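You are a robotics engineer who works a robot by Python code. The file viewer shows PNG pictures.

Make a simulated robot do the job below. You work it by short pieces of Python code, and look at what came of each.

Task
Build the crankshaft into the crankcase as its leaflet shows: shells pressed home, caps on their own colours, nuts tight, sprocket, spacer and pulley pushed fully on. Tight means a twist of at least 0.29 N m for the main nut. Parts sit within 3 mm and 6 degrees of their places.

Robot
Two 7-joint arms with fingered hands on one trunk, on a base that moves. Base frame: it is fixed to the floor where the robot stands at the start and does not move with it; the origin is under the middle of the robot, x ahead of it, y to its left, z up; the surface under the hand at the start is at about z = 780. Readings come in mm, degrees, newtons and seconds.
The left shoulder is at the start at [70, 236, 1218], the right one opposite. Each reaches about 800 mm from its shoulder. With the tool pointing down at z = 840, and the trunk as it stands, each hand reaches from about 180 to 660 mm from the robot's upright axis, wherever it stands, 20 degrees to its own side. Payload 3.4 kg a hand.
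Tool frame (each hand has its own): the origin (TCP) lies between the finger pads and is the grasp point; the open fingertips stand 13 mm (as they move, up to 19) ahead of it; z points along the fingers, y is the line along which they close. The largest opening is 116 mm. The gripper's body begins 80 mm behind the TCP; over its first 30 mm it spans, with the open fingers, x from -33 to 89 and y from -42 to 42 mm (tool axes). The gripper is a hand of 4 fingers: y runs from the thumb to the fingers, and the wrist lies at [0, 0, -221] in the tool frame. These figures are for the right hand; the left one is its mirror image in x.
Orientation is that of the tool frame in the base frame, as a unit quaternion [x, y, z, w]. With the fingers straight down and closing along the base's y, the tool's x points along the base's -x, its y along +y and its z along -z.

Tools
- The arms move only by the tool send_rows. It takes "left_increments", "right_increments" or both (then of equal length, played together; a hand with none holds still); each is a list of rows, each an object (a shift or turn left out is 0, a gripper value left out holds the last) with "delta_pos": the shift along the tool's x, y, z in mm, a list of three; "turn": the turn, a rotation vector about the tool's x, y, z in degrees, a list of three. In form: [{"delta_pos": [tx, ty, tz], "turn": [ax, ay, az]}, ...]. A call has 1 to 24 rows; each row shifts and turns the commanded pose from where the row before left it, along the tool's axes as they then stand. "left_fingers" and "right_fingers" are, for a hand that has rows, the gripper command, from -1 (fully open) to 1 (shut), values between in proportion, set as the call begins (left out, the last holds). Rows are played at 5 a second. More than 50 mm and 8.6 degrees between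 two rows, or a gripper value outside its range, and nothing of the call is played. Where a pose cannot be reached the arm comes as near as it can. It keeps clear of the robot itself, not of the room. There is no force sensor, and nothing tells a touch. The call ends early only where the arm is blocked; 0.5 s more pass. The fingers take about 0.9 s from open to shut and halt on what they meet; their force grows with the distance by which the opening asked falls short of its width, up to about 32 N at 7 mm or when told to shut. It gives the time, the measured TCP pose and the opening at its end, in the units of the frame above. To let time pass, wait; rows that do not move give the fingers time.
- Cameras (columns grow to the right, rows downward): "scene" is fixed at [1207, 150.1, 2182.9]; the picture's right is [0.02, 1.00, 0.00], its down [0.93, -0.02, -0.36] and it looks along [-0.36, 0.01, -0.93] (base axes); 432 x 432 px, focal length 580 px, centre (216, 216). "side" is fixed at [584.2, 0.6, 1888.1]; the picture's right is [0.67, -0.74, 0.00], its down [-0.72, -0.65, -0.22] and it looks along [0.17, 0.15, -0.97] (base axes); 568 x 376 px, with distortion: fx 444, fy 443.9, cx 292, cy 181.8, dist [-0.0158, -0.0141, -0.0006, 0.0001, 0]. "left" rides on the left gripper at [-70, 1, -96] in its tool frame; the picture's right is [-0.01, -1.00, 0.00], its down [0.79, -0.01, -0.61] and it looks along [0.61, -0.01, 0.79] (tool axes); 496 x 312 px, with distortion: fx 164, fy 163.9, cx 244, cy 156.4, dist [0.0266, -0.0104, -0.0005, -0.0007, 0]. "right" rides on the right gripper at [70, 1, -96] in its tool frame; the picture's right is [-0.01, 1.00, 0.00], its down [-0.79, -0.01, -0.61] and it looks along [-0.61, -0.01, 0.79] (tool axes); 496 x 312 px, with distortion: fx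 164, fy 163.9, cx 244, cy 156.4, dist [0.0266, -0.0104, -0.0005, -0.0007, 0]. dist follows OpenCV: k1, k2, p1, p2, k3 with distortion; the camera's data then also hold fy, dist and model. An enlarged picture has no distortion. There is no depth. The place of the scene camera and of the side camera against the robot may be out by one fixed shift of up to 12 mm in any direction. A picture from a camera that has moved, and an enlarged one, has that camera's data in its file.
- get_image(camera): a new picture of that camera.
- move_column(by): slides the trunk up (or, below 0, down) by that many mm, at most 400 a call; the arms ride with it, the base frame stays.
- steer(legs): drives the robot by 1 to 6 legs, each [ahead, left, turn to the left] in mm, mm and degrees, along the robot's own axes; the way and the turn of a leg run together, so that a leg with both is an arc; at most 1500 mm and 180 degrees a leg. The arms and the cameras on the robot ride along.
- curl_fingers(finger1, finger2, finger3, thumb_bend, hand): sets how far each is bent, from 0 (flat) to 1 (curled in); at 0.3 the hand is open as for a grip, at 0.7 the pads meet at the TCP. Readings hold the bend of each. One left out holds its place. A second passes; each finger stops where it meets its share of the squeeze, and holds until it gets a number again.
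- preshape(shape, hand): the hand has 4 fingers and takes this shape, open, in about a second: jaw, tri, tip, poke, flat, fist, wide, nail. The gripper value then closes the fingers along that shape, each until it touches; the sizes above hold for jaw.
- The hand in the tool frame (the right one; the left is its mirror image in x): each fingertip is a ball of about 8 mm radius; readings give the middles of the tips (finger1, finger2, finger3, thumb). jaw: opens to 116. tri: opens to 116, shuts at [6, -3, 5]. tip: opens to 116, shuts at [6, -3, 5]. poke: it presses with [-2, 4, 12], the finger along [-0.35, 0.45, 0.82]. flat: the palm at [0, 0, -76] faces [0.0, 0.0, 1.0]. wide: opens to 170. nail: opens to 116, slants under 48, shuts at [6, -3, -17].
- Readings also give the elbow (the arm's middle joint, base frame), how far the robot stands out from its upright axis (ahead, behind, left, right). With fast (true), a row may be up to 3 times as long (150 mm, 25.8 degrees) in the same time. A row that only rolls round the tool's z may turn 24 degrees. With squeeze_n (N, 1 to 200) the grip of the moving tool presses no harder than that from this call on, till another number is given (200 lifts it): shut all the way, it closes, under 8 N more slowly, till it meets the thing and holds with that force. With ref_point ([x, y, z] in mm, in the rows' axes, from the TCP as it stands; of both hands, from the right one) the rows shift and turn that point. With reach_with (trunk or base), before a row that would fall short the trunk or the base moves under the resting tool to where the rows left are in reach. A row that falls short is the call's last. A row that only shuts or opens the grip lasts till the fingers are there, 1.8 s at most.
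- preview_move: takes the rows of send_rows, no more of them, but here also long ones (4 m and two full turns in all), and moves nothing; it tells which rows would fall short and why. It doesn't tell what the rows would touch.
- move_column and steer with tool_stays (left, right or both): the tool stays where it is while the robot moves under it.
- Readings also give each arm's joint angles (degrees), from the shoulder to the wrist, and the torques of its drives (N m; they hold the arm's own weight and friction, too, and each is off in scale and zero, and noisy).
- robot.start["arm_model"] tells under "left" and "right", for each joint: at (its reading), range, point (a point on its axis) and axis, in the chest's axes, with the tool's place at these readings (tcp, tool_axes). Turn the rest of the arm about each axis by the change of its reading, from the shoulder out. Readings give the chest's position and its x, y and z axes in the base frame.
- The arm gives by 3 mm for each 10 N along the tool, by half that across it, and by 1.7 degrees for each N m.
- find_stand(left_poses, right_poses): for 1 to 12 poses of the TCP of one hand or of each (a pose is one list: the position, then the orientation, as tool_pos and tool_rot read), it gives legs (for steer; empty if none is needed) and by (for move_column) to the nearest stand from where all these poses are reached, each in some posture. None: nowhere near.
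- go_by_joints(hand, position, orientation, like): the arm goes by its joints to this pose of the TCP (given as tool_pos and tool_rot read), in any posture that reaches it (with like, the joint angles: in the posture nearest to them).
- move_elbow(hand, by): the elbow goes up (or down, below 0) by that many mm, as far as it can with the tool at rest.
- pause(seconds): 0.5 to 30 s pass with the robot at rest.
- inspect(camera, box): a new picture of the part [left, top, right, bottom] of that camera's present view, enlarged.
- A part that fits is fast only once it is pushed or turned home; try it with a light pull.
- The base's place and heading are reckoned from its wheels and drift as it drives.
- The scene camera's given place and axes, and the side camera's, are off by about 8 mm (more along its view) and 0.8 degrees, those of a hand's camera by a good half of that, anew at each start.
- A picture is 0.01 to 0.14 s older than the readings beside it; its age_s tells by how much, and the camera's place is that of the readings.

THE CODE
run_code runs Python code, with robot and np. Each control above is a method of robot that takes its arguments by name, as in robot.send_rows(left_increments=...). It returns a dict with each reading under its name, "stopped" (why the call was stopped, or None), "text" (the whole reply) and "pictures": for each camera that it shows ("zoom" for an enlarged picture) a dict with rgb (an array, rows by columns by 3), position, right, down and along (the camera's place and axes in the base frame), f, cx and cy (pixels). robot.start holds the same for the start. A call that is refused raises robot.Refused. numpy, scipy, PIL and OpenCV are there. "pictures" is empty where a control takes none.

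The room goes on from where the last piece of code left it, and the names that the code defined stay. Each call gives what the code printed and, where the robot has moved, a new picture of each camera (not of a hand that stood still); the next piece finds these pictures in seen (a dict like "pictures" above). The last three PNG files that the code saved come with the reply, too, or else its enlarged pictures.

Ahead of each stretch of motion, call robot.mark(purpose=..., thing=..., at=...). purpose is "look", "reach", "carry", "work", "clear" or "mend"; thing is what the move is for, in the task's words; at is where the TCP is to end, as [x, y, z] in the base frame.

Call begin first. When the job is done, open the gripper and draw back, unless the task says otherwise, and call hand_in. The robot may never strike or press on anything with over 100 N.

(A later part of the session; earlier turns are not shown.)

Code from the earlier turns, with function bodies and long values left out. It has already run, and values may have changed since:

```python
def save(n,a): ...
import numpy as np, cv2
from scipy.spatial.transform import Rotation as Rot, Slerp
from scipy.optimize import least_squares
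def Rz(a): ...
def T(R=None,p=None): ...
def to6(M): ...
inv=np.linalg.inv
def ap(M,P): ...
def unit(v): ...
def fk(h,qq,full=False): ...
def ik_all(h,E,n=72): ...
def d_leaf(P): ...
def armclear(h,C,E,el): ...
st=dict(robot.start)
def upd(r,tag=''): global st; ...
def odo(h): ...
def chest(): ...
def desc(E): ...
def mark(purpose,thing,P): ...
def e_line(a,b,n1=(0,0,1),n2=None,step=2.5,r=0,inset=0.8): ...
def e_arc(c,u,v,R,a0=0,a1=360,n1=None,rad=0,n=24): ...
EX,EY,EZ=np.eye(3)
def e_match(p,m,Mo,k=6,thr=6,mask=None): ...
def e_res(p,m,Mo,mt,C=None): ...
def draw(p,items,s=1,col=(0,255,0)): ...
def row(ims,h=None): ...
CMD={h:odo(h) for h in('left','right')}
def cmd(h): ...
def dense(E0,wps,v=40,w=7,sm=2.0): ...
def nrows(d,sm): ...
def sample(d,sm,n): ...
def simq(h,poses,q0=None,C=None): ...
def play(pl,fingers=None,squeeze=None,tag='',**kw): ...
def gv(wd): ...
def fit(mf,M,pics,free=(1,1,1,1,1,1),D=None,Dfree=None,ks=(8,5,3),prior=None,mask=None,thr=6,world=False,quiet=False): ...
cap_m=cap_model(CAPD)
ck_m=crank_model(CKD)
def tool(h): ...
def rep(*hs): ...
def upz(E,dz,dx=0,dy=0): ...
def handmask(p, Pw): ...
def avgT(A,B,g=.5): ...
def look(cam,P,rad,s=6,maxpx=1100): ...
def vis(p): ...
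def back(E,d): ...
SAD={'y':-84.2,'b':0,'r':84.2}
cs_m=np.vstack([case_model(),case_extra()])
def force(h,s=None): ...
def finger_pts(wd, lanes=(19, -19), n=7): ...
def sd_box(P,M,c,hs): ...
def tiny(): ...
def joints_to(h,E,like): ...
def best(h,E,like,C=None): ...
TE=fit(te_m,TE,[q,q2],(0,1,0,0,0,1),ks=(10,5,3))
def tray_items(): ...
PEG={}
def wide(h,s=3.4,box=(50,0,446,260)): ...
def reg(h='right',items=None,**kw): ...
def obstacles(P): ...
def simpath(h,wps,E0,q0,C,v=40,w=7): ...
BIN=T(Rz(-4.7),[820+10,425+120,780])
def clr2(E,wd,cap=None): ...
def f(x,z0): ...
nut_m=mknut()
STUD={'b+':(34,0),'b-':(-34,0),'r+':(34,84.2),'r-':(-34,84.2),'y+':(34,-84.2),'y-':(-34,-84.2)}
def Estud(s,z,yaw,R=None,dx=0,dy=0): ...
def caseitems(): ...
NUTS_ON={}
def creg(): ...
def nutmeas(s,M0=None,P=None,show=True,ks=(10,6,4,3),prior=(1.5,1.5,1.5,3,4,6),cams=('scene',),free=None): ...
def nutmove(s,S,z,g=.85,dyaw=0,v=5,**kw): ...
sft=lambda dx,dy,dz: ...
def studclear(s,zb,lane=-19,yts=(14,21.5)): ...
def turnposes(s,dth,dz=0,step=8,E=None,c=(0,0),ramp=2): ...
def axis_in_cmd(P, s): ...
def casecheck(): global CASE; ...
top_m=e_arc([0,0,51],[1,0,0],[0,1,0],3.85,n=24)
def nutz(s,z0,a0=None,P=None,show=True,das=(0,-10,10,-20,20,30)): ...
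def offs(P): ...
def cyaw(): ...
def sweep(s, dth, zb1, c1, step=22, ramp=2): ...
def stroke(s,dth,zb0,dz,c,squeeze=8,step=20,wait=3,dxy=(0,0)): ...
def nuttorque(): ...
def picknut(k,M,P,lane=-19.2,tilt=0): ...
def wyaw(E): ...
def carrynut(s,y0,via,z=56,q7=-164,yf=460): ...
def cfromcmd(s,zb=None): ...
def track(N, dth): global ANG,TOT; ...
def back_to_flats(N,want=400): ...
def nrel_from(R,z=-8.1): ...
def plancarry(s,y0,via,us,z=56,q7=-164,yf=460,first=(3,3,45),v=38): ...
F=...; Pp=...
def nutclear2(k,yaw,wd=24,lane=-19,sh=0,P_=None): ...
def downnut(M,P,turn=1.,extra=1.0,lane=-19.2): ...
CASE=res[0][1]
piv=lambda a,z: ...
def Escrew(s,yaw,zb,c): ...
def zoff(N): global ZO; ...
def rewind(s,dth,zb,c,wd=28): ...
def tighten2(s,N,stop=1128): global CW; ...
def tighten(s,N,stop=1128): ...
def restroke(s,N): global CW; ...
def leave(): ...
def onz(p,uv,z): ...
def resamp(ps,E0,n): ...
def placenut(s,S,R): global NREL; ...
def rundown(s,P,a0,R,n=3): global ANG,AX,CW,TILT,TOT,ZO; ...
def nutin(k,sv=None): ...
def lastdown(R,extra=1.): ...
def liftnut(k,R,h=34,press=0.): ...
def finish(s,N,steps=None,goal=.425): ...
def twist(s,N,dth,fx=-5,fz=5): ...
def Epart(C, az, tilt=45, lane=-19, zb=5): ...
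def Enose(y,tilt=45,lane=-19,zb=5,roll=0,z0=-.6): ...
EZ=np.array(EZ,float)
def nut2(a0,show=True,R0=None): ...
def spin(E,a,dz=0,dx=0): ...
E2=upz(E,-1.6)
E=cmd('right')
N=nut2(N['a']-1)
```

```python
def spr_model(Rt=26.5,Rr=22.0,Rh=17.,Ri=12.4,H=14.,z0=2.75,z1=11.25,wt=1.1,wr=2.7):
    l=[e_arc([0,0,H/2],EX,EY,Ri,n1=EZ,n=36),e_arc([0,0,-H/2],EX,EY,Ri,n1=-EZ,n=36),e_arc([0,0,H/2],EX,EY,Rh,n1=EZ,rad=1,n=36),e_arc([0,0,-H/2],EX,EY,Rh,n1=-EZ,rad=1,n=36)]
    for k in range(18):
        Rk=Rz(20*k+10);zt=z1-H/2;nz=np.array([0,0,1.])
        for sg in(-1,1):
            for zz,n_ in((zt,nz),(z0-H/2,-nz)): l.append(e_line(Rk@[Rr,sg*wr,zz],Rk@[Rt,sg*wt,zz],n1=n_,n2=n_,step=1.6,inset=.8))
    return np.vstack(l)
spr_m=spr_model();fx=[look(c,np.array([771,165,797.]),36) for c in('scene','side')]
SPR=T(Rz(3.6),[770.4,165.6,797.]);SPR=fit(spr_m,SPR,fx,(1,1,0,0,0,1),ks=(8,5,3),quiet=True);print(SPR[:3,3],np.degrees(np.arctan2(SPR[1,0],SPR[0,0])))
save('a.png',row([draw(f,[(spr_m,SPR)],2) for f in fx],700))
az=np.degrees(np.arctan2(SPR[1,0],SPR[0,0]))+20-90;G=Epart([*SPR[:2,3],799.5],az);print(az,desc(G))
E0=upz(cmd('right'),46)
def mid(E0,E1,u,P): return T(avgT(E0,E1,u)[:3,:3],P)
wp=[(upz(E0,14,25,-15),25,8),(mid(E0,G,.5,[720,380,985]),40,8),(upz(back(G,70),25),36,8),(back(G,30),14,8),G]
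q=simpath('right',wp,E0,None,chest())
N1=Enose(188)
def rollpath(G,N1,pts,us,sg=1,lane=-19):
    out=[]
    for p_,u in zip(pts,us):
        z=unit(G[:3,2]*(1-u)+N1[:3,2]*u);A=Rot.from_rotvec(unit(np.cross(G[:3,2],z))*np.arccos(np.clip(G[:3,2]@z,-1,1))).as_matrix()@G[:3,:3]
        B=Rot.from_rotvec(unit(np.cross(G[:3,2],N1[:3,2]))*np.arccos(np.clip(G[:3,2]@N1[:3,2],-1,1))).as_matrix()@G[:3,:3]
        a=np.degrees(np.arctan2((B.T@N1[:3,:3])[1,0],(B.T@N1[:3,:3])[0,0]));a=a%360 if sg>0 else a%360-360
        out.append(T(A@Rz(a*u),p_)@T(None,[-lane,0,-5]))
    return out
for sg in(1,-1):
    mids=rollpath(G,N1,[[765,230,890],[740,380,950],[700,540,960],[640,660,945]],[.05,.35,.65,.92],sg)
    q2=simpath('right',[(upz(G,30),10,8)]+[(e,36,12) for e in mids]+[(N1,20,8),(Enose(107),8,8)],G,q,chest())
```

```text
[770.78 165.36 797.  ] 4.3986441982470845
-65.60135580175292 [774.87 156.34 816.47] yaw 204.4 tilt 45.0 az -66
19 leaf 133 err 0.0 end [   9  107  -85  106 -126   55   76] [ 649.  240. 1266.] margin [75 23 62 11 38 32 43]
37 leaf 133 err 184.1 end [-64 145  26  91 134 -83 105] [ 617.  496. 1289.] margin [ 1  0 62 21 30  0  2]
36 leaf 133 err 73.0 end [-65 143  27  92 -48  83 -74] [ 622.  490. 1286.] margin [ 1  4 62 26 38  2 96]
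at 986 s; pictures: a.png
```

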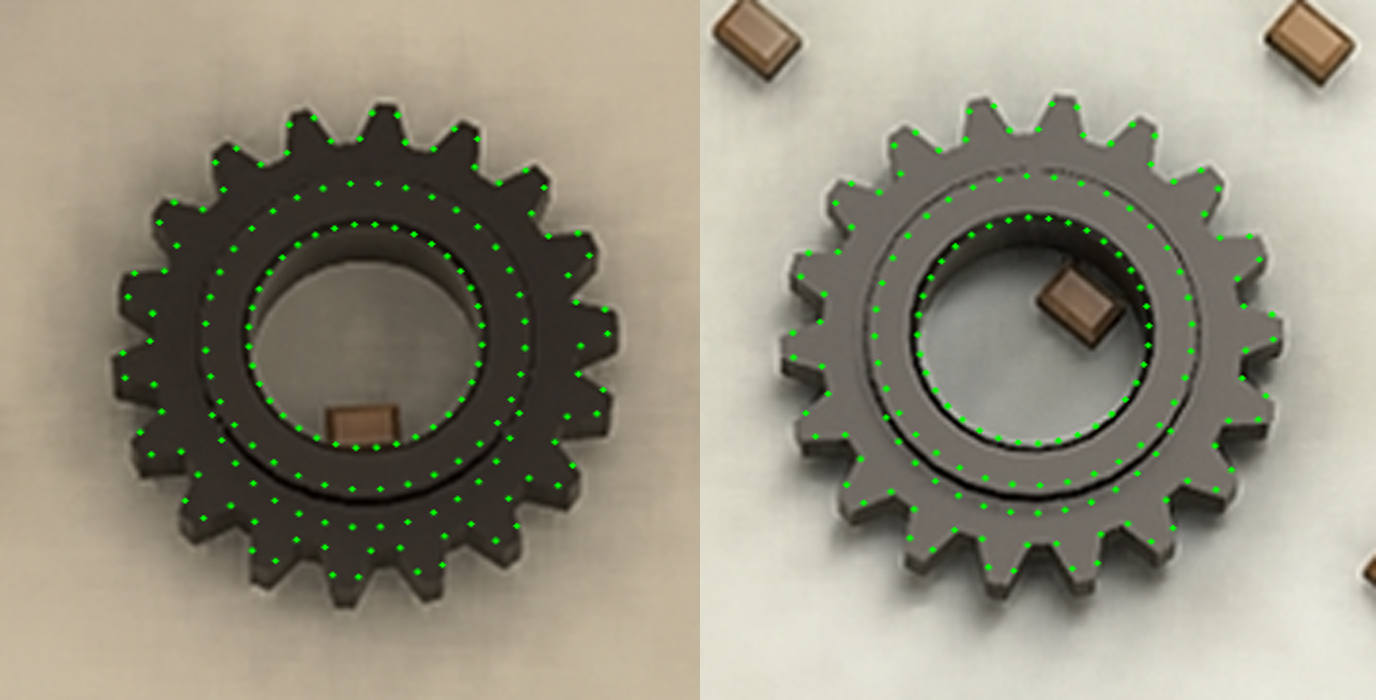

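```python
spr_m=spr_model(Rt=27,Rr=22.2,Rh=17.7,Ri=12.45)
A=upz(back(G,55),20);sl=ik_all('right',inv(chest())@A,72);sl=sl[(sl[:,5]>0)&(sl[:,0]>15)&(sl[:,2]<-60)]
for r_ in sl:
    print('like',np.round(r_[:7]).astype(int),np.round(ap(chest(),r_[7:])))
    q=simpath('right',[(back(G,30),14,8),G],A,r_[:7],chest())
    mids=rollpath(G,N1,[[765,230,890],[740,380,950],[700,540,960],[640,660,945]],[.05,.35,.65,.92],-1)
    q2=simpath('right',[(upz(G,30),10,8)]+[(e,36,12) for e in mids]+[(N1,20,8),(Enose(107),8,8)],G,q,chest())
```

```text
like [  15  118  -81  118 -121   63   73] [ 629.  231. 1311.]
6 leaf 133 err 0.0 end [  13  107  -87  106 -126   56   75] [ 647.  236. 1265.] margin [79 30 60 26 38 52 97]
36 leaf 133 err 73.0 end [-65 143  27  92 -48  83 -74] [ 622.  490. 1286.] margin [ 1  4 60 26 38  2 96]
like [  25  117  -88  118 -123   67   70] [ 623.  213. 1303.]
6 leaf 133 err 0.0 end [  22  107  -95  106 -127   58   74] [ 643.  224. 1261.] margin [88 30 52 26 37 48 98]
36 leaf 133 err 66.9 end [-66 146  26  90 -46  83 -75] [ 616.  501. 1284.] margin [ 0  1 53 26 37  1 95]
like [  35  117  -94  118 -125   70   68] [ 617.  197. 1293.]
6 leaf 133 err 0.0 end [  33  108 -102  106 -129   60   72] [ 638.  213. 1256.] margin [ 99  30  45  26  35  45 100]
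36 leaf 133 err 66.9 end [-66 146  26  90 -46  83 -75] [ 615.  501. 1285.] margin [ 0  1 45 26 35  1 95]
like [  44  118 -100  118 -127   73   65] [ 609.  182. 1282.]
6 leaf 131 err 0.0 end [  43  109 -110  106 -130   63   69] [ 631.  201. 1251.] margin [109  30  37  26  34  42 103]
36 leaf 131 err 35.9 end [  85   42 -113   77  -70  105  -68] [ 634.  487. 1182.] margin [68 29 32 26 34  0 90]
like [  53  119 -106  118 -129   77   63] [ 601.  168. 1270.]
6 leaf 124 err 0.0 end [  52  110 -117  106 -132   65   67] [ 624.  189. 1244.] margin [117  29  30  26  32  39 105]
36 leaf 124 err 9.6 end [  85   42 -113   77  -70  105  -68] [ 634.  487. 1182.] margin [72 29 31 26 32  0 90]
like [  62  120 -111  118 -132   80   60] [ 593.  155. 1257.]
6 leaf 116 err 0.0 end [  62  112 -123  106 -134   68   64] [ 616.  176. 1236.] margin [108  27  24  26  30  36 108]
36 leaf 116 err 12.4 end [  85   42 -113   77  -70  105  -68] [ 634.  487. 1182.] margin [73 28 25 26 30  0 90]
like [  70  122 -116  118 -134   83   57] [ 584.  143. 1242.]
6 leaf 105 err 0.0 end [  71  114 -128  106 -136   70   61] [ 606.  163. 1225.] margin [ 99  25  19  26  28  33 111]
36 leaf 105 err 10.2 end [  85   42 -113   77  -70  105  -68] [ 634.  487. 1182.] margin [72 26 19 26 28  0 90]
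like [  77  124 -120  118 -137   86   54] [ 574.  134. 1228.]
6 leaf 94 err 0.0 end [  79  118 -132  106 -139   73   58] [ 595.  151. 1213.] margin [ 91  23  15  26  25  30 114]
36 leaf 94 err 12.1 end [  85   42 -113   77  -70  105  -68] [ 634.  487. 1182.] margin [73 24 15 26 25  0 90]
like [  84  127 -123  118 -140   88   51] [ 564.  125. 1212.]
6 leaf 82 err 0.0 end [  87  121 -136  106 -142   76   54] [ 582.  139. 1199.] margin [ 83  21  11  26  22  27 118]
36 leaf 82 err 12.3 end [  85   42 -113   77  -70  105  -68] [ 634.  487. 1182.] margin [73 22 12 26 22  0 90]
like [  90  129 -126  118 -142   91   48] [ 554.  119. 1196.]
6 leaf 70 err 0.0 end [  93  125 -138  106 -145   79   51] [ 568.  129. 1183.] margin [ 77  18   9  26  19  24 121]
36 leaf 70 err 8.2 end [  85   42 -113   77  -70  105  -68] [ 634.  487. 1182.] margin [72 19 10 26 19  0 90]
like [  95  132 -128  118 -145   93   45] [ 544.  114. 1179.]
6 leaf 57 err 0.0 end [  99  129 -139  106 -148   82   47] [ 554.  122. 1166.] margin [ 71  15   8  26  16  22 125]
36 leaf 58 err 10.9 end [  85   42 -113   77  -70  105  -68] [ 634.  487. 1182.] margin [71 16  9 26 16  0 90]
like [ 101  135 -129  118 -149   95   41] [ 533.  110. 1162.]
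6 leaf 46 err 0.0 end [ 104  132 -139  106 -152   84   43] [ 541.  117. 1150.] margin [ 66  13   8  26  12  20 129]
36 leaf 47 err 13.2 end [  85   42 -113   77  -70  105  -68] [ 634.  487. 1182.] margin [65 13  8 26 12  0 90]
like [ 105  137 -130  118 -152   97   38] [ 523.  109. 1145.]
6 leaf 37 err 0.0 end [ 108  136 -139  106 -155   86   39] [ 527.  115. 1133.] margin [ 62  10   8  26   9  18 133]
36 leaf 38 err 10.4 end [  85   42 -113   77  -70  105  -68] [ 634.  487. 1182.] margin [61 10  8 26  9  0 90]
like [ 110  140 -131  118 -155   99   34] [ 512.  109. 1128.]
6 leaf 32 err 0.0 end [ 113  140 -139  106 -159   88   35] [ 515.  114. 1117.] margin [ 57   7   8  26   5  16 137]
36 leaf 32 err 7.6 end [  85   42 -113   77  -70  105  -68] [ 634.  487. 1182.] margin [57  7  8 26  6  0 90]
like [ 114  143 -131  118 -159  101   30] [ 502.  111. 1111.]
6 leaf 32 err 0.0 end [ 116  143 -138  106 -162   89   31] [ 502.  116. 1100.] margin [ 54   4   9  26   2  14 141]
36 leaf 32 err 13.1 end [  85   42 -113   77  -70  105  -68] [ 634.  487. 1182.] margin [52  3  9 26  2  0 90]
like [ 118  146 -132  118 -163  102   26] [ 491.  115. 1094.]
6 leaf 33 err 0.0 end [ 118  145 -138  106 -164   90   29] [ 496.  117. 1092.] margin [ 51   1   9  26   0  13 143]
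36 leaf 34 err 9.0 end [  85   42 -113   77  -70  105  -68] [ 634.  487. 1182.] margin [52  2  9 26  0  0 90]
at 986 s; pictures: none, as the robot has not moved
```

```python
def jpath(q0,q1,n=12,C=None,show=True):
    C=chest() if C is None else C;out=[]
    for u in np.linspace(0,1,n+1):
        qq=np.array(q0)*(1-u)+np.array(q1)*u;F,p,a=fk('right',qq,True);E=C@F;out.append(E)
        if show: print('%.2f'%u,np.round(ap(E,[-19,0,5])),'tilt %.0f'%np.degrees(np.arccos(-E[2,2])),'wrist',np.round(ap(E,[0,0,-221.5])),'cam',np.round(ap(E,[80,0,-96])),'elbow',np.round(ap(C,p[3])),'leaf',round(armclear('right',C,E,p[3])))
    return out
q0=simq('right',[upz(cmd('right'),z) for z in(10,30,50,70)])[-1][0]
A=upz(back(G,55),20);qA=best('right',A,[58,119,-108,118,-130,78,62])[:7];print(np.round(q0),np.round(qA));jpath(q0,qA,10)
L=upz(G,50);qL=best('right',L,[58,116,-114,112,-130,72,62])[:7];N1=upz(Enose(205),25);qN=best('right',N1,[92,25,-130,45,-52,102,-85])[:7];print(np.round(qL),np.round(qN));jpath(qL,qN,12);
```

```text
[ 31.  97. -32. 133. -85.  87. 130.] [  57.  119. -108.  118. -130.   78.   61.]
0.00 [595. 558. 987.] tilt 3 wrist [ 593.  552. 1214.] cam [ 560.  472. 1093.] elbow [ 659.  255. 1240.] leaf 220
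0.10 [623. 541. 968.] tilt 6 wrist [ 608.  545. 1195.] cam [ 588.  457. 1076.] elbow [ 656.  248. 1246.] leaf 221
0.20 [651. 519. 950.] tilt 10 wrist [ 624.  535. 1176.] cam [ 615.  439. 1062.] elbow [ 652.  241. 1251.] leaf 222
0.30 [677. 492. 934.] tilt 15 wrist [ 639.  521. 1156.] cam [ 642.  418. 1049.] elbow [ 648.  233. 1255.] leaf 222
0.40 [701. 460. 919.] tilt 19 wrist [ 654.  503. 1137.] cam [ 668.  392. 1039.] elbow [ 643.  224. 1259.] leaf 221
0.50 [722. 424. 906.] tilt 24 wrist [ 668.  482. 1119.] cam [ 691.  364. 1030.] elbow [ 637.  214. 1262.] leaf 220
0.60 [739. 384. 894.] tilt 28 wrist [ 680.  457. 1101.] cam [ 712.  334. 1023.] elbow [ 631.  204. 1264.] leaf 211
0.70 [752. 341. 883.] tilt 33 wrist [ 689.  429. 1083.] cam [ 729.  302. 1018.] elbow [ 624.  194. 1265.] leaf 200
0.80 [759. 295. 874.] tilt 37 wrist [ 695.  399. 1066.] cam [ 742.  269. 1012.] elbow [ 616.  183. 1266.] leaf 184
0.90 [760. 248. 866.] tilt 41 wrist [ 697.  367. 1049.] cam [ 751.  235. 1006.] elbow [ 608.  172. 1266.] leaf 165
1.00 [756. 201. 859.] tilt 45 wrist [ 695.  334. 1033.] cam [ 755.  202. 1000.] elbow [ 598.  161. 1264.] leaf 142
[  58.  121. -113.  113. -132.   72.   58.] [  86.   14. -130.   31.  -55.  112.  -90.]
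0.00 [772. 165. 850.] tilt 45 wrist [ 711.  298. 1024.] cam [771. 166. 991.] elbow [ 592.  155. 1264.] leaf 126
0.08 [769. 186. 826.] tilt 45 wrist [730. 328. 999.] cam [796. 199. 964.] elbow [ 618.  179. 1240.] leaf 138
0.17 [766. 212. 808.] tilt 46 wrist [745. 363. 977.] cam [817. 239. 937.] elbow [ 639.  209. 1218.] leaf 155
0.25 [762. 245. 797.] tilt 47 wrist [757. 404. 960.] cam [834. 285. 912.] elbow [ 655.  243. 1198.] leaf 172
0.33 [757. 284. 791.] tilt 48 wrist [765. 449. 947.] cam [844. 337. 889.] elbow [ 666.  281. 1182.] leaf 192
0.42 [750. 327. 791.] tilt 50 wrist [769. 498. 940.] cam [848. 394. 869.] elbow [ 671.  321. 1169.] leaf 212
0.50 [741. 375. 797.] tilt 51 wrist [767. 551. 939.] cam [843. 454. 855.] elbow [ 670.  363. 1159.] leaf 237
0.58 [728. 427. 807.] tilt 51 wrist [760. 605. 945.] cam [829. 517. 847.] elbow [ 663.  405. 1154.] leaf 261
0.67 [711. 480. 823.] tilt 51 wrist [746. 660. 958.] cam [807. 582. 846.] elbow [ 649.  447. 1153.] leaf 283
0.75 [689. 534. 843.] tilt 50 wrist [726. 714. 977.] cam [774. 647. 853.] elbow [ 630.  485. 1155.] leaf 301
0.83 [662. 588. 867.] tilt 49 wrist [ 699.  766. 1003.] cam [731. 711. 869.] elbow [ 606.  521. 1160.] leaf 313
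0.92 [628. 638. 895.] tilt 47 wrist [ 664.  813. 1036.] cam [678. 770. 894.] elbow [ 576.  552. 1167.] leaf 319
1.00 [588. 684. 926.] tilt 45 wrist [ 622.  854. 1074.] cam [615. 823. 928.] elbow [ 543.  578. 1176.] leaf 319
at 986 s; pictures: none, as the robot has not moved
```

```python
PT_=52
def rollpath(G,N1,pts,us,sg=-1,lane=-19,bump=(.25,.6,-.25)):
    out=[];rv=lambda a,b:Rot.from_rotvec(unit(np.cross(a,b))*np.arccos(np.clip(a@b,-1,1))).as_matrix()
    B=rv(G[:3,2],N1[:3,2])@G[:3,:3];a=np.degrees(np.arctan2((B.T@N1[:3,:3])[1,0],(B.T@N1[:3,:3])[0,0]));a=a%360 if sg>0 else a%360-360
    for p_,u in zip(pts,us):
        z0=unit(G[:3,2]*(1-u)+N1[:3,2]*u);z=unit(z0+np.array(bump)*np.sin(np.pi*u**1.3))
        out.append(T(rv(z0,z)@rv(G[:3,2],z0)@G[:3,:3]@Rz(a*u),p_)@T(None,[-lane,0,-5]))
    return out
G=Epart([*SPR[:2,3],799.5],az,PT_);A=upz(back(G,50),22);qA=best('right',A,[58,119,-108,118,-130,78,62])[:7];print(np.round(qA))
q=simpath('right',[(back(G,30),14,8),G],A,qA,chest());N1=Enose(188,90-PT_)
for bump in((.2,.45,-.2),(.3,.6,-.2),(.1,.5,-.3)):
    mids=rollpath(G,N1,[[765,215,880],[750,340,935],[715,500,950],[655,630,940]],[.06,.32,.62,.88],bump=bump)
    wp=[(upz(G,30),10,8)]+[(e,36,12) for e in mids]+[(N1,18,8),(Enose(107,90-PT_),8,8)]
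    d=dense(G,wp);ps=sample(d,2,nrows(d,2));sq=simq('right',ps,q);print(bump,len(ps),'err',round(max(x[2] for x in sq),1),'leaf',round(min(x[3] for x in sq)),'q6',[int(x[0][5]) for x in sq][::2],'q1',[int(x[0][0]) for x in sq][::3],np.round(sq[-11][0]),np.round(sq[-1][0]),np.round(sq[-1][1]))
```

```text
[  56.  113. -110.  117. -133.   85.   68.]
6 leaf 128 err 0.0 end [  54  105 -119  105 -134   73   72] [ 635.  202. 1228.] margin [114  35  28  28  30  31 100]
(0.2, 0.45, -0.2) 36 err 1.0 leaf 128 q6 [73, 75, 80, 87, 90, 95, 99, 105, 114, 114, 114, 114, 114, 110, 106, 103, 100, 98] q1 [54, 54, 56, 59, 62, 65, 80, 81, 79, 87, 92, 95] [  82.   10. -142.   26.  -45.  113.  -93.] [  97.   27. -144.   68.  -46.   98.  -79.] [ 595.  540. 1219.]
(0.3, 0.6, -0.2) 36 err 0.5 leaf 128 q6 [73, 75, 80, 85, 85, 86, 90, 96, 109, 114, 114, 114, 114, 109, 105, 101, 99, 97] q1 [54, 54, 55, 58, 59, 62, 77, 80, 79, 87, 93, 96] [  82.   10. -146.   26.  -42.  113.  -94.] [  98.   26. -147.   68.  -44.   97.  -80.] [ 591.  543. 1223.]
(0.1, 0.5, -0.3) 36 err 0.7 leaf 128 q6 [73, 75, 80, 86, 87, 91, 95, 100, 110, 114, 114, 114, 114, 109, 105, 102, 99, 97] q1 [54, 54, 56, 61, 63, 66, 77, 80, 79, 87, 93, 96] [  82.   10. -145.   26.  -42.  113.  -94.] [  98.   26. -147.   68.  -44.   97.  -80.] [ 591.  543. 1223.]
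at 986 s; pictures: none, as the robot has not moved
```

```python
N1=Enose(188,PT_);print(desc(N1),(inv(G)@SPR)[:3,2].round(3),(inv(N1)@CASE)[:3,1].round(3))
for bump in((0,0,0),(.2,.3,-.2),(.3,.6,-.2)):
    mids=rollpath(G,N1,[[765,215,880],[750,340,935],[715,500,950],[655,630,940]],[.06,.32,.62,.88],bump=bump)
    wp=[(upz(G,30),10,8)]+[(e,36,12) for e in mids]+[(N1,18,8),(Enose(107,PT_),8,8)]
    d=dense(G,wp);ps=sample(d,2,nrows(d,2));sq=simq('right',ps,q);print(bump,len(ps),'err',round(max(x[2] for x in sq),1),'leaf',round(min(x[3] for x in sq)),'q6',[int(x[0][5]) for x in sq][::2],'q1',[int(x[0][0]) for x in sq][::3],np.round(sq[-11][0]),np.round(sq[-1][0]),np.round(sq[-1][1]))
F=finger_pts(63);Pp=ap(G,F[:,:3]);d=obstacles(Pp);d.pop('spr',None)
for n,v in PEG.items(): d[n]=sd_box(Pp,T(Rz(1.8),[v[0],v[1],790]),[0,0,3],[2.5,3.6,3])
print(sorted((round(float((v-F[:,3]).min()),1),n) for n,v in d.items())[:6])
E95=upz(cmd('right'),95);q0=simq('right',[upz(cmd('right'),z) for z in(10,30,50,70,95)])[-1][0];ps=jpath(q0,qA,10)
print([clr2(e,116) for e in ps[1::2]])
```

```text
[585.8  684.77 891.73] yaw 348.8 tilt 38.0 az -101 [ 0.79 -0.   -0.62] [ 0.79 -0.   -0.62]
<string>:19: RuntimeWarning: invalid value encountered in divide
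numpy/linalg/_linalg.py:2431: RuntimeWarning: invalid value encountered in det
  r = _umath_linalg.det(a, signature=signature)
Traceback (most recent call last):
  File "code378", line 5, in <module>
    d=dense(G,wp);ps=sample(d,2,nrows(d,2));sq=simq('right',ps,q);print(bump,len(ps),'err',round(max(x[2] for x in sq),1),'leaf',round(min(x[3] for x in sq)),'q6',[int(x[0][5]) for x in sq][::2],'q1',[int(x[0][0]) for x in sq][::3],np.round(sq[-11][0]),np.round(sq[-1][0]),np.round(sq[-1][1]))
  File "code25", line 9, in dense
    q_=Rot.from_matrix(E[:3,:3]).as_quat();q_*=np.sign(q_@Q[-1]) or 1
       ~~~~~~~~~~~~~~~^^^^^^^^^^
numpy.linalg.LinAlgError: SVD did not converge
at 986 s; pictures: none, as the robot has not moved
```

```python
def rv(a,b):
    c=np.cross(a,b);n=np.linalg.norm(c);return np.eye(3) if n<1e-9 else Rot.from_rotvec(c/n*np.arctan2(n,a@b)).as_matrix()
def rollpath(G,N1,pts,us,sg=-1,lane=-19,bump=(.25,.6,-.25)):
    out=[];B=rv(G[:3,2],N1[:3,2])@G[:3,:3];a=np.degrees(np.arctan2((B.T@N1[:3,:3])[1,0],(B.T@N1[:3,:3])[0,0]));a=a%360 if sg>0 else a%360-360
    for p_,u in zip(pts,us):
        z0=unit(G[:3,2]*(1-u)+N1[:3,2]*u);z=unit(z0+np.array(bump)*np.sin(np.pi*u**1.3))
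        out.append(T(rv(z0,z)@rv(G[:3,2],z0)@G[:3,:3]@Rz(a*u),p_)@T(None,[-lane,0,-5]))
    return out
for bump in((0,0,0),(.2,.3,-.2),(.3,.6,-.2)):
    mids=rollpath(G,N1,[[765,215,880],[750,340,935],[715,500,950],[655,630,940]],[.06,.32,.62,.88],bump=bump)
    wp=[(upz(G,30),10,8)]+[(e,36,12) for e in mids]+[(N1,18,8),(Enose(107,PT_),8,8)]
    d=dense(G,wp);ps=sample(d,2,nrows(d,2));sq=simq('right',ps,q);print(bump,len(ps),'err',round(max(x[2] for x in sq),1),'leaf',round(min(x[3] for x in sq)),'q6',[int(x[0][5]) for x in sq][::2],'q1',[int(x[0][0]) for x in sq][::3],np.round(sq[-11][0]),np.round(sq[-1][0]),np.round(sq[-1][1]))
F=finger_pts(63);Pp=ap(G,F[:,:3]);d=obstacles(Pp);d.pop('spr',None)
for n,v in PEG.items(): d[n]=sd_box(Pp,T(Rz(1.8),[v[0],v[1],790]),[0,0,3],[2.5,3.6,3])
print(sorted((round(float((v-F[:,3]).min()),1),n) for n,v in d.items())[:6])
E95=upz(cmd('right'),95);q0=simq('right',[upz(cmd('right'),z) for z in(10,30,50,70,95)])[-1][0];ps=jpath(q0,qA,10)
print([clr2(e,116) for e in ps[1::2]])
```

```text
(0, 0, 0) 36 err 0.0 leaf 128 q6 [73, 75, 81, 92, 102, 111, 114, 114, 113, 113, 112, 111, 109, 108, 108, 107, 106, 106] q1 [54, 54, 57, 61, 84, 86, 83, 80, 77, 77, 77, 76] [ 78.  34. -97.  60. -81. 109. -73.] [ 77.  50. -98.  85. -80. 106. -63.] [ 648.  455. 1164.]
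(0.2, 0.3, -0.2) 36 err 0.0 leaf 128 q6 [73, 75, 80, 87, 90, 95, 100, 104, 110, 114, 114, 114, 114, 114, 114, 114, 113, 112] q1 [54, 54, 56, 59, 62, 66, 71, 71, 70, 68, 67, 65] [ 70.  34. -83.  60. -92. 115. -73.] [ 65.  49. -82.  85. -88. 113. -62.] [ 644.  445. 1133.]
(0.3, 0.6, -0.2) 36 err 0.0 leaf 128 q6 [73, 75, 80, 83, 80, 79, 82, 86, 99, 109, 113, 114, 114, 114, 114, 114, 113, 112] q1 [54, 54, 55, 58, 59, 61, 67, 67, 70, 68, 67, 65] [ 70.  34. -83.  60. -92. 115. -73.] [ 65.  49. -82.  85. -88. 113. -62.] [ 644.  445. 1134.]
[(0.4, 'tray'), (4.8, 'h3'), (11.4, 'h4'), (21.3, 'g3'), (22.5, 'g4'), (23.4, 'spa')]
0.00 [ 595.  558. 1012.] tilt 3 wrist [ 593.  552. 1239.] cam [ 560.  472. 1118.] elbow [ 658.  254. 1242.] leaf 221
0.10 [622. 542. 989.] tilt 6 wrist [ 608.  548. 1215.] cam [ 586.  460. 1098.] elbow [ 656.  249. 1245.] leaf 220
0.20 [649. 521. 966.] tilt 11 wrist [ 623.  541. 1191.] cam [ 612.  444. 1079.] elbow [ 654.  243. 1247.] leaf 220
0.30 [674. 494. 944.] tilt 16 wrist [ 638.  530. 1166.] cam [ 637.  424. 1061.] elbow [ 651.  237. 1249.] leaf 218
0.40 [697. 462. 924.] tilt 21 wrist [ 652.  515. 1141.] cam [ 661.  400. 1046.] elbow [ 647.  230. 1250.] leaf 217
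0.50 [717. 426. 907.] tilt 26 wrist [ 665.  496. 1117.] cam [ 683.  374. 1033.] elbow [ 644.  223. 1251.] leaf 215
0.60 [733. 386. 891.] tilt 31 wrist [ 675.  473. 1093.] cam [ 702.  344. 1023.] elbow [ 639.  215. 1251.] leaf 208
0.70 [746. 342. 878.] tilt 37 wrist [ 683.  447. 1070.] cam [ 719.  314. 1014.] elbow [ 635.  206. 1251.] leaf 197
0.80 [754. 297. 867.] tilt 42 wrist [ 688.  418. 1048.] cam [ 732.  282. 1006.] elbow [ 630.  198. 1251.] leaf 183
0.90 [757. 249. 858.] tilt 47 wrist [ 689.  386. 1027.] cam [742. 250. 999.] elbow [ 624.  189. 1250.] leaf 166
1.00 [756. 201. 852.] tilt 52 wrist [ 687.  353. 1007.] cam [748. 218. 993.] elbow [ 618.  180. 1249.] leaf 144
[{'bin': 135.0, 'bench': 195.8, 'tray': 279.1, 'spr': 352.9}, {'bin': 98.1, 'bench': 143.1, 'tray': 228.1, 'spr': 293.2}, {'bin': 44.5, 'bench': 100.8, 'tray': 152.5, 'rest196': 223.7}, {'bench': 73.4, 'bin': 75.8, 'tray': 78.3, 'rest196': 147.0}, {'tray': 53.2, 'bench': 63.2, 'spr': 76.5, 'rest196': 76.6}]
at 986 s; pictures: none, as the robot has not moved
```

```python
ps=leave();ps+=[upz(ps[-1],22),upz(ps[-1],40),upz(ps[-1],48)]
r=play({'right':ps},{'right':gv(40)},200)
mark('reach','sprocket',G[:3,3])
upd(robot.preshape(shape='jaw',hand='right'),'shape')
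r=joints_to('right',A,qA);rep('right');casecheck()
P=reg(ks=(18,10,6,4,3),items=tray_items()+[(spr_m,SPR)])
q=look('right',SPR[:3,3],42);q['shot']=P['shot'];save('a.png',row([draw(q,[(spr_m,SPR)],2),draw(P,tray_items()+[(spr_m,SPR)])],700))
```

```text
STOPPED: stopped (right hand): the arm was blocked; the commanded pose is now the measured one
right [678.84 471.54 947.63] yaw 165.4 tilt 15.4 az -71 w 116.1 q [ 44 102 -59 125 -95  88 109] elbow [ 650.  236. 1249.] leaf 219 lag [-116.45    2.41 -173.49   -9.48  -24.35   25.86] t 990.8 cz 1214.5
case moved [ 0.15 -0.5  -0.76]
shot [ 2.79 -0.06 -0.05  0.01  0.01  0.01] 19 0.02 pegs [] []
[678.16 468.92 948.3 ] yaw 165.4 tilt 15.4 az -71 | read [678.84 471.54 947.63] yaw 165.4 tilt 15.4 az -71 | cmd [733.92 277.32 893.66] yaw 191.8 tilt 41.3 az -70
Traceback (most recent call last):
  File "code380", line 7, in <module>
    q=look('right',SPR[:3,3],42);q['shot']=P['shot'];save('a.png',row([draw(q,[(spr_m,SPR)],2),draw(P,tray_items()+[(spr_m,SPR)])],700))
  File "code32", line 12, in look
    p=_look(cam,P,rad,s,maxpx)
  File "code20", line 12, in look
    m=mosaic(cam,box,s);m['stand']=STAND
  File "code6", line 7, in mosaic
    out=np.zeros((int((b-t)*s),int((r-l)*s),3),np.float32);wt=np.zeros(out.shape[:2],np.float32)
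ValueError: negative dimensions are not allowed
at 991 s; pictures: scene, right, left, side, 6678_zoom.png, 6679_zoom.png, 6680_zoom.png
```

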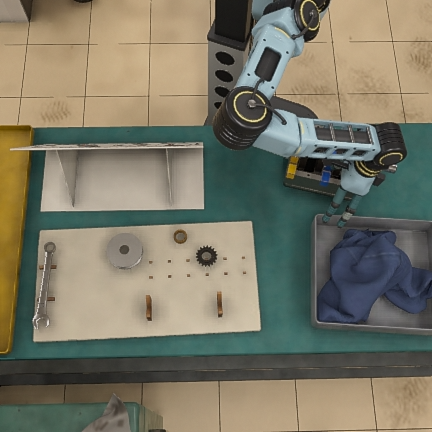

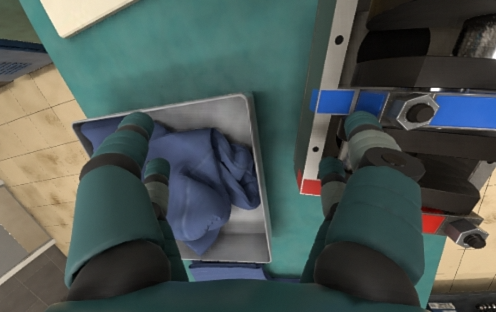

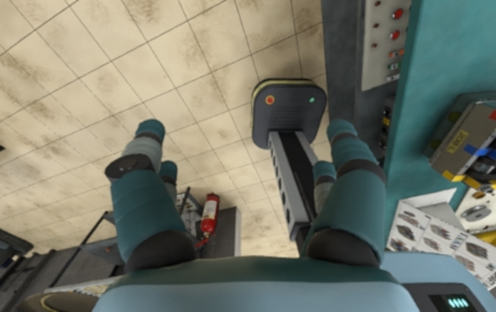

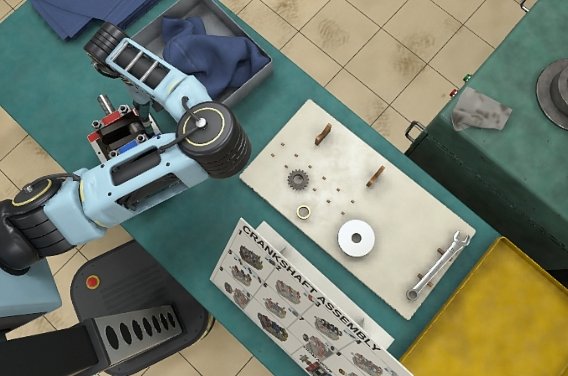

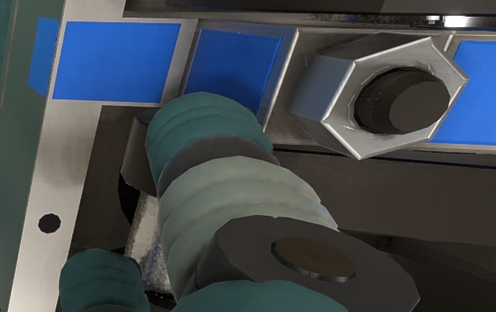

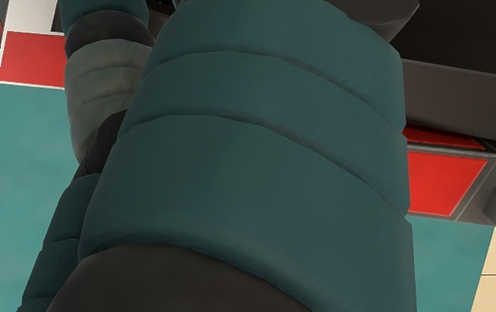

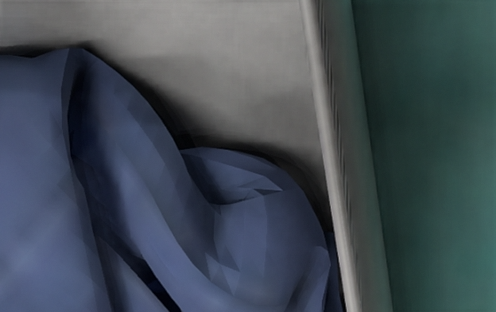

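```python
CMD['right']=odo('right');print(st['robot x, y, heading'],force('right').round(1),st['right_fingertips'])
Cb=CASE.copy();pts=ap(CASE,[[-75,-94,0],[75,-94,0],[-75,94,0],[75,94,0],[0,84,50],[0,-84,50],[0,170,0]]);fx=[look(c,pts,30) for c in('scene','side')]
P=wide('right',box=(150,0,496,280));res=[]
for dx in(-8,0,8):
  for dy in(-12,-4,4):
    for da in(0,-4,-8):
        C_=T(None,[dx,dy,0])@Cb@T(Rz(da));C_=fit(cs_m,C_,fx+[P],(1,1,0,0,0,1),ks=(24,14,8,4,3),mask=handmask,quiet=True)
        res.append((sum(len(e_match(f,cs_m,C_,2,5,None)[0]) for f in fx+[P]),C_))
res.sort(key=lambda x:-x[0])
for n,c_ in res[:5]: print(n,c_[:3,3].round(1),np.degrees(np.arctan2(c_[1,0],c_[0,0])).round(2))
CASE=res[0][1];print(Cb[:3,3],np.degrees(np.arctan2(Cb[1,0],Cb[0,0])))
save('a.png',row([draw(f,caseitems()) for f in fx],560));save('b.png',draw(P,caseitems()))
```

```text
[155.8, 372.2, 69.0] [-0.4 -1.5 11.9  0.7 -0.1  0. ] [[18.9, 76.1, -0.4], [-19.2, 65.2, 4.7], [-18.9, -67.0, 4.6], [18.1, -67.2, 4.2]]
326 [545.9 474.8 900.1] -14.92
305 [546.2 473.5 900.1] -14.98
284 [539.5 475.3 900.1] -13.9
284 [546.  476.6 900.1] -16.95
281 [547.9 477.4 900.1] -18.26
[545.69 482.16 900.08] -12.002195976606634
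at 991 s; pictures: a.png, b.png
```

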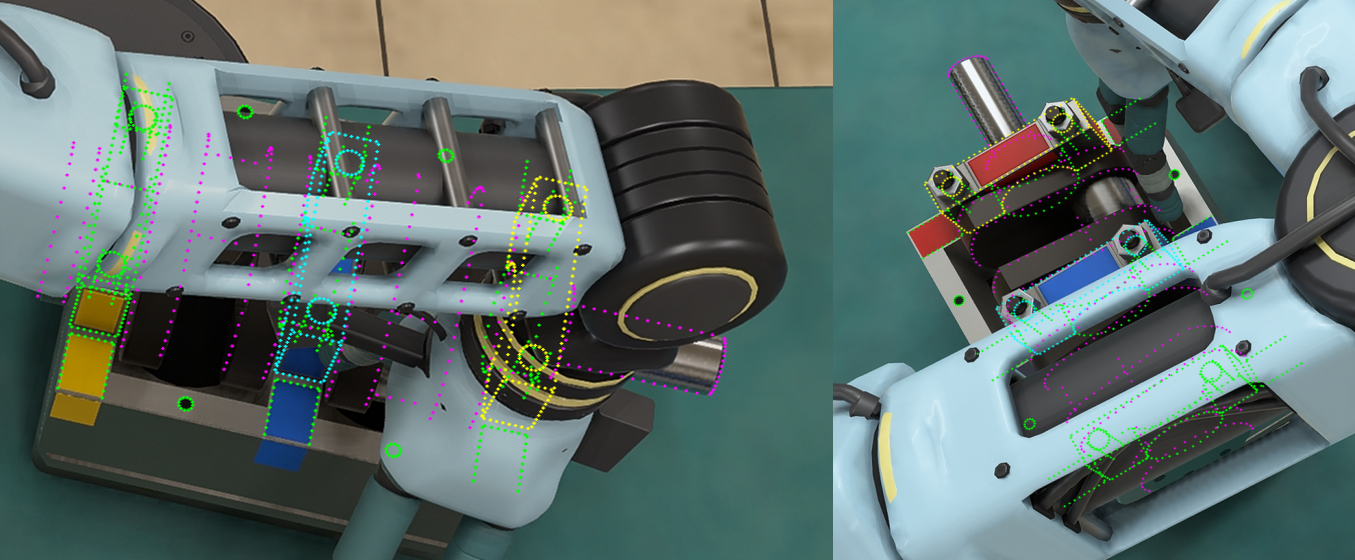

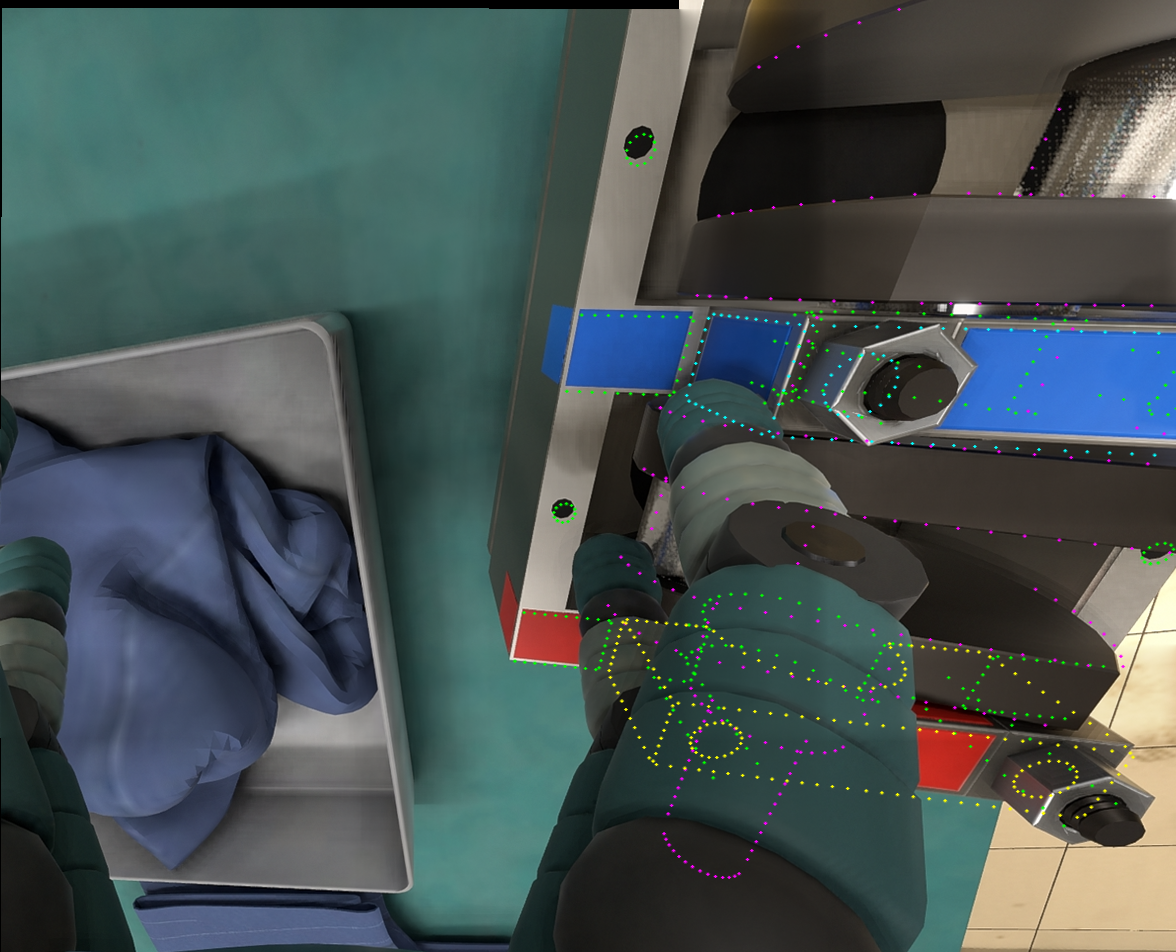

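```python
def clr3(E,wd,extra=None):
    F=finger_pts(wd);F=np.vstack([F,[[78,0,-96,22],[0,0,-105,45],[0,0,-160,45],[0,0,-221,50]]]);P=ap(E,F[:,:3]);d=obstacles(P)
    d['tray']=sd_box(P,TE,[-15,-270,-5],[140,270,5]);d['bench']=P[:,2]-780;d['bin']=sd_box(P,BIN,[0,0,35],[135,120,35]);d['leaf']=d_leaf(P)
    d['case']=np.minimum.reduce([sd_box(P,CASE,[0,0,-60],[75,94,60]),sd_box(P,CASE,[0,0,18],[60,94,18]),sd_box(P,CASE,[0,0,25],[44,94,26]),sd_box(P,CASE,[0,-102,0],[33,8,33])])
    Pc=ap(inv(CASE),P);d['nose']=np.hypot(np.maximum(0,np.hypot(Pc[:,0],Pc[:,2]+.6)-12),np.maximum(0,np.maximum(Pc[:,1]-161,94-Pc[:,1])))
    d={k:round(float((v-F[:,3]).min()),1) for k,v in d.items() if k not in(extra or())};return {k:v for k,v in sorted(d.items(),key=lambda x:x[1])[:3]}
mark('mend','sprocket',G[:3,3]);Ec=cmd('right')
play({'right':[upz(back(Ec,5),2),upz(back(Ec,14),6,3),upz(back(Ec,22),14,12),upz(back(Ec,25),18,24,-8)]},{'right':gv(100)});rep('right');print(force('right').round(1),st['right_fingertips'])
ps=jpath(st['right_joint angles'],qA,10,show=False);print([clr3(e,100) for e in ps]);tiny()
```

```text
right [701.41 480.3  988.61] yaw 167.4 tilt 15.6 az -65 w 99.5 q [ 45 104 -53 123 -92  93 103] elbow [ 646.  232. 1262.] leaf 228 lag [-10.72   1.65  -1.04   1.52  -0.84  -1.93] t 992.9 cz 1217.5
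[0.  0.8 1.4 0.3 0.  0. ] [[19.1, 57.8, 5.1], [-18.7, 57.4, 4.6], [-19.2, -57.0, 5.1], [17.7, -57.9, 5.0]]
[{'case': 37.5, 'nose': 101.8, 'bin': 119.6}, {'case': 45.8, 'bin': 96.1, 'nose': 117.8}, {'case': 55.7, 'bin': 74.5, 'nose': 137.1}, {'bin': 58.0, 'case': 65.8, 'bench': 126.2}, {'bin': 60.6, 'case': 76.3, 'bench': 111.5}, {'bin': 78.8, 'case': 85.5, 'bench': 98.9}, {'tray': 86.2, 'bench': 88.6, 'bin': 90.5}, {'tray': 70.4, 'bench': 80.4, 'bin': 102.5}, {'tray': 64.5, 'bench': 74.5, 'spr': 90.8}, {'tray': 60.8, 'spr': 69.0, 'bench': 70.8}, {'rest196': 56.4, 'spr': 58.6, 'tray': 59.1}]
at 993 s; pictures: scene, right, left, side, z.png
```

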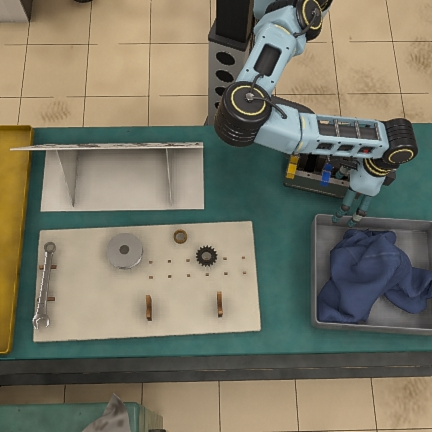

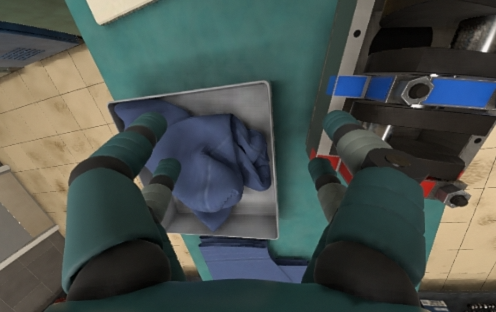

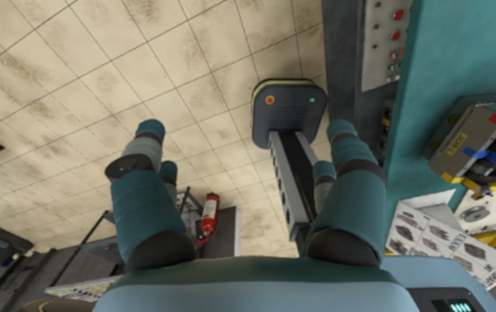

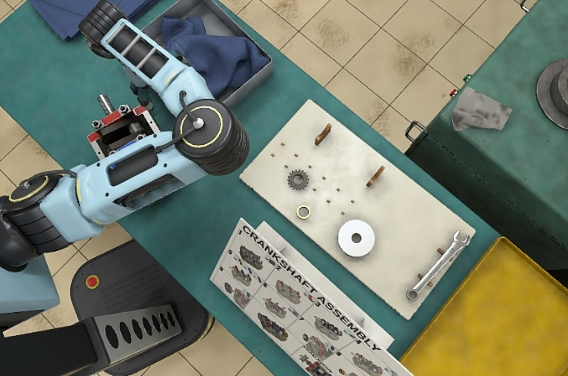

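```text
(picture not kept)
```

```python
mark('reach','sprocket',G[:3,3])
r=joints_to('right',A,qA);rep('right');assert not r.get('stopped');casecheck()
P=reg(ks=(18,10,6,4,3),items=tray_items()+[(spr_m,SPR)])
q=look('right',SPR[:3,3],42);q['shot']=P['shot'];save('a.png',row([draw(q,[(spr_m,SPR)],2),draw(P,tray_items()+[(spr_m,SPR)])],700))
```

```text
right [757.85 192.71 869.51] yaw 204.5 tilt 52.0 az -66 w 99.6 q [  49  112 -106  117 -132   82   70] elbow [ 623.  197. 1261.] leaf 144 lag [ 0.08  0.45  1.26 -0.03  0.02 -0.07] t 994.8 cz 1218.2
case moved [-0.1   0.09 -0.04]
shot [ 0.54  1.22  1.41 -0.19 -0.08 -0.07] 206 0.26 pegs ['h0', 'g0', 'h1', 'g1', 'h2', 'g2', 'h3', 'h4', 'g4', 'h5', 'g5'] [-0.6  1.8 -0.1  1.6 -0.   1.3  0.3  1.8 -0.2  3.   0.5  2.5  0.8  1.2  0.1  1.5  0.8  0.7 -0.4  1.3  2.2  1.2]
[757.33 190.89 869.06] yaw 204.4 tilt 51.9 az -66 | read [757.85 192.71 869.51] yaw 204.5 tilt 52.0 az -66 | cmd [757.83 193.85 870.22] yaw 204.4 tilt 52.0 az -66
at 995 s; pictures: scene, right, side, a.png
```

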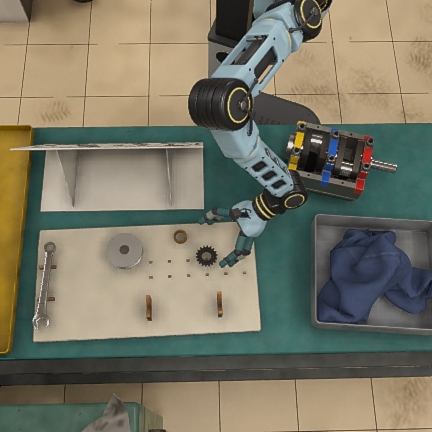

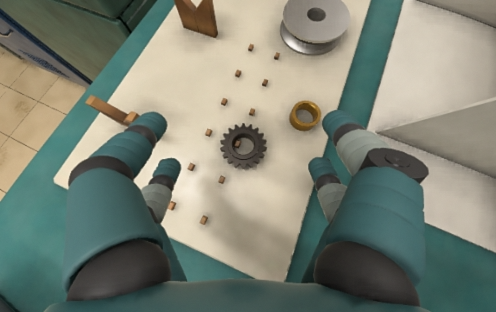

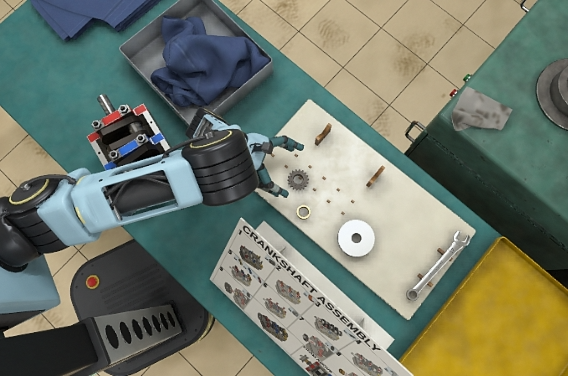

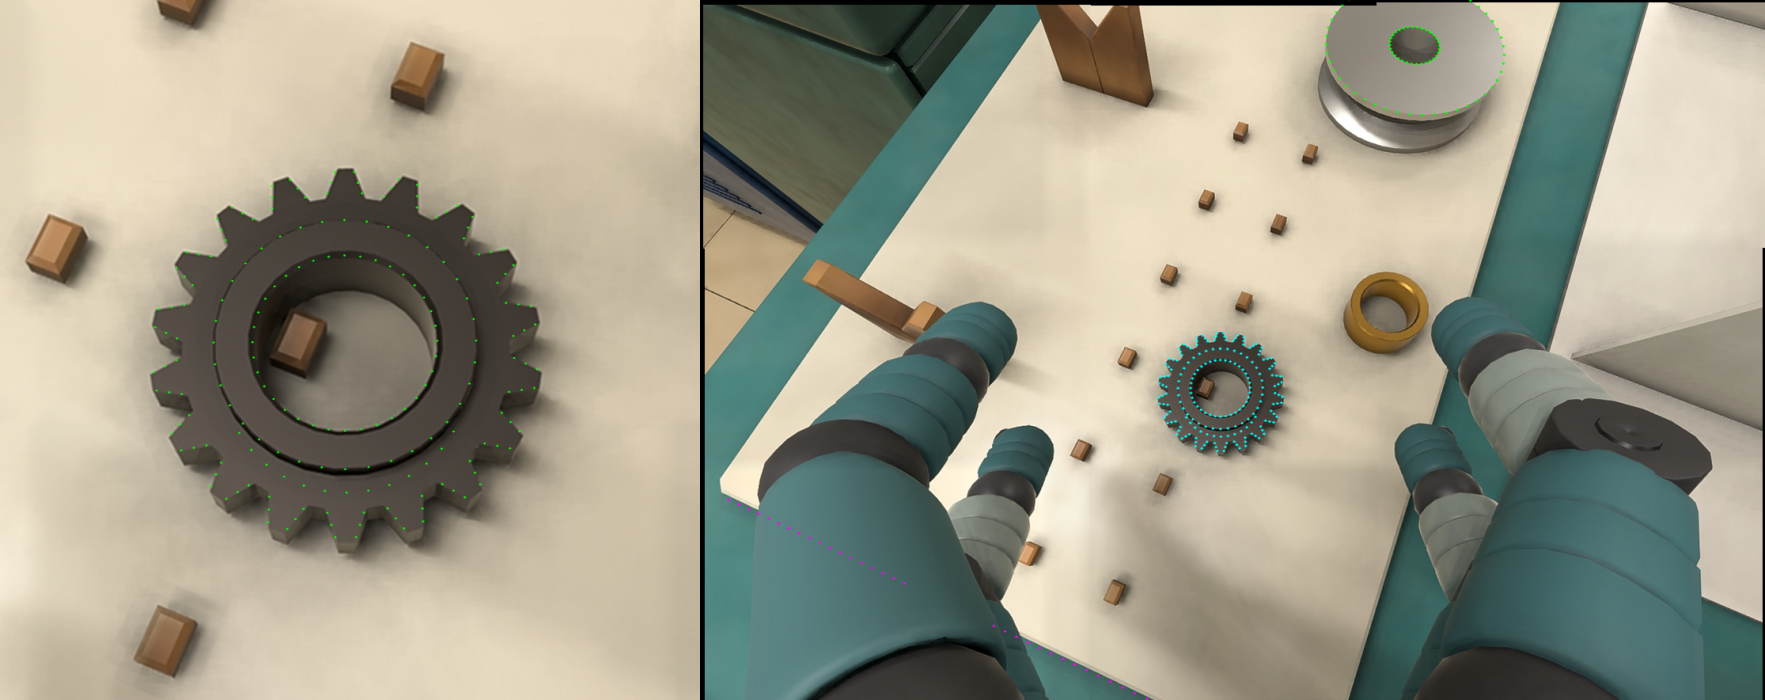

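```python
def audit(show=True):
    fx=casecheck();pts=ap(CASE,[[-75,-110,0],[75,-110,0],[-75,94,0],[75,94,0],[0,84,50],[0,-84,50],[0,165,0]]);fx=[look(c,pts,12) for c in('scene','side')]
    K0=CASE@T(None,[0,-.7,-.6]);K=fit(ck_m,K0,fx,(0,1,0,0,1,0),ks=(10,6,4,3),mask=handmask,quiet=True);print('crank',to6(inv(CASE)@K).round(2))
    it=[(ck_m,K)]
    for j in 'ybr':
        C_=fit(cap_m,CASE@T(None,[0,SAD[j],0]),fx,(1,1,1,0,0,1),ks=(6,4,3),mask=handmask,quiet=True);print('cap',j,(to6(inv(CASE)@C_)-[0,SAD[j],0,0,0,0]).round(2)[[0,1,2,5]],end='; ')
    print()
    for k,a_ in NUTS_ON.items():
        M=fit(nut_m,CASE@T(Rz(a_),[*STUD[k],35.7]),fx,(0,0,1,0,0,1),ks=(5,3,2),mask=handmask,quiet=True);S=inv(CASE)@M;it.append((nut_m,M));print(k,'z %.1f turned %.1f'%(S[2,3],(np.degrees(np.arctan2(S[1,0],S[0,0]))-a_+30)%60-30),end='; ')
    print(CASE[:3,3].round(1),np.degrees(np.arctan2(CASE[1,0],CASE[0,0])).round(1))
    if show: save('a.png',draw(fx[0],it));save('b.png',draw(fx[1],it))
    return K
K=audit()
```

```text
case moved [-0.01  0.   -0.01]
crank [ 0.    0.58 -0.6  -0.   -0.15  0.  ]
cap y [ 1.29  0.06  2.66 -0.66]; cap b [-0.4  -0.23 -0.39 -0.06]; cap r [ 0.42 -0.85 -0.22  0.02]; 
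b+ z 35.4 turned -6.9; b- z 35.6 turned 0.9; y- z 35.7 turned 0.3; y+ z 35.4 turned 1.1; r- z 35.8 turned 0.6; r+ z 35.7 turned 0.7; [545.8 474.9 900.1] -15.0
at 995 s; pictures: a.png, b.png
```

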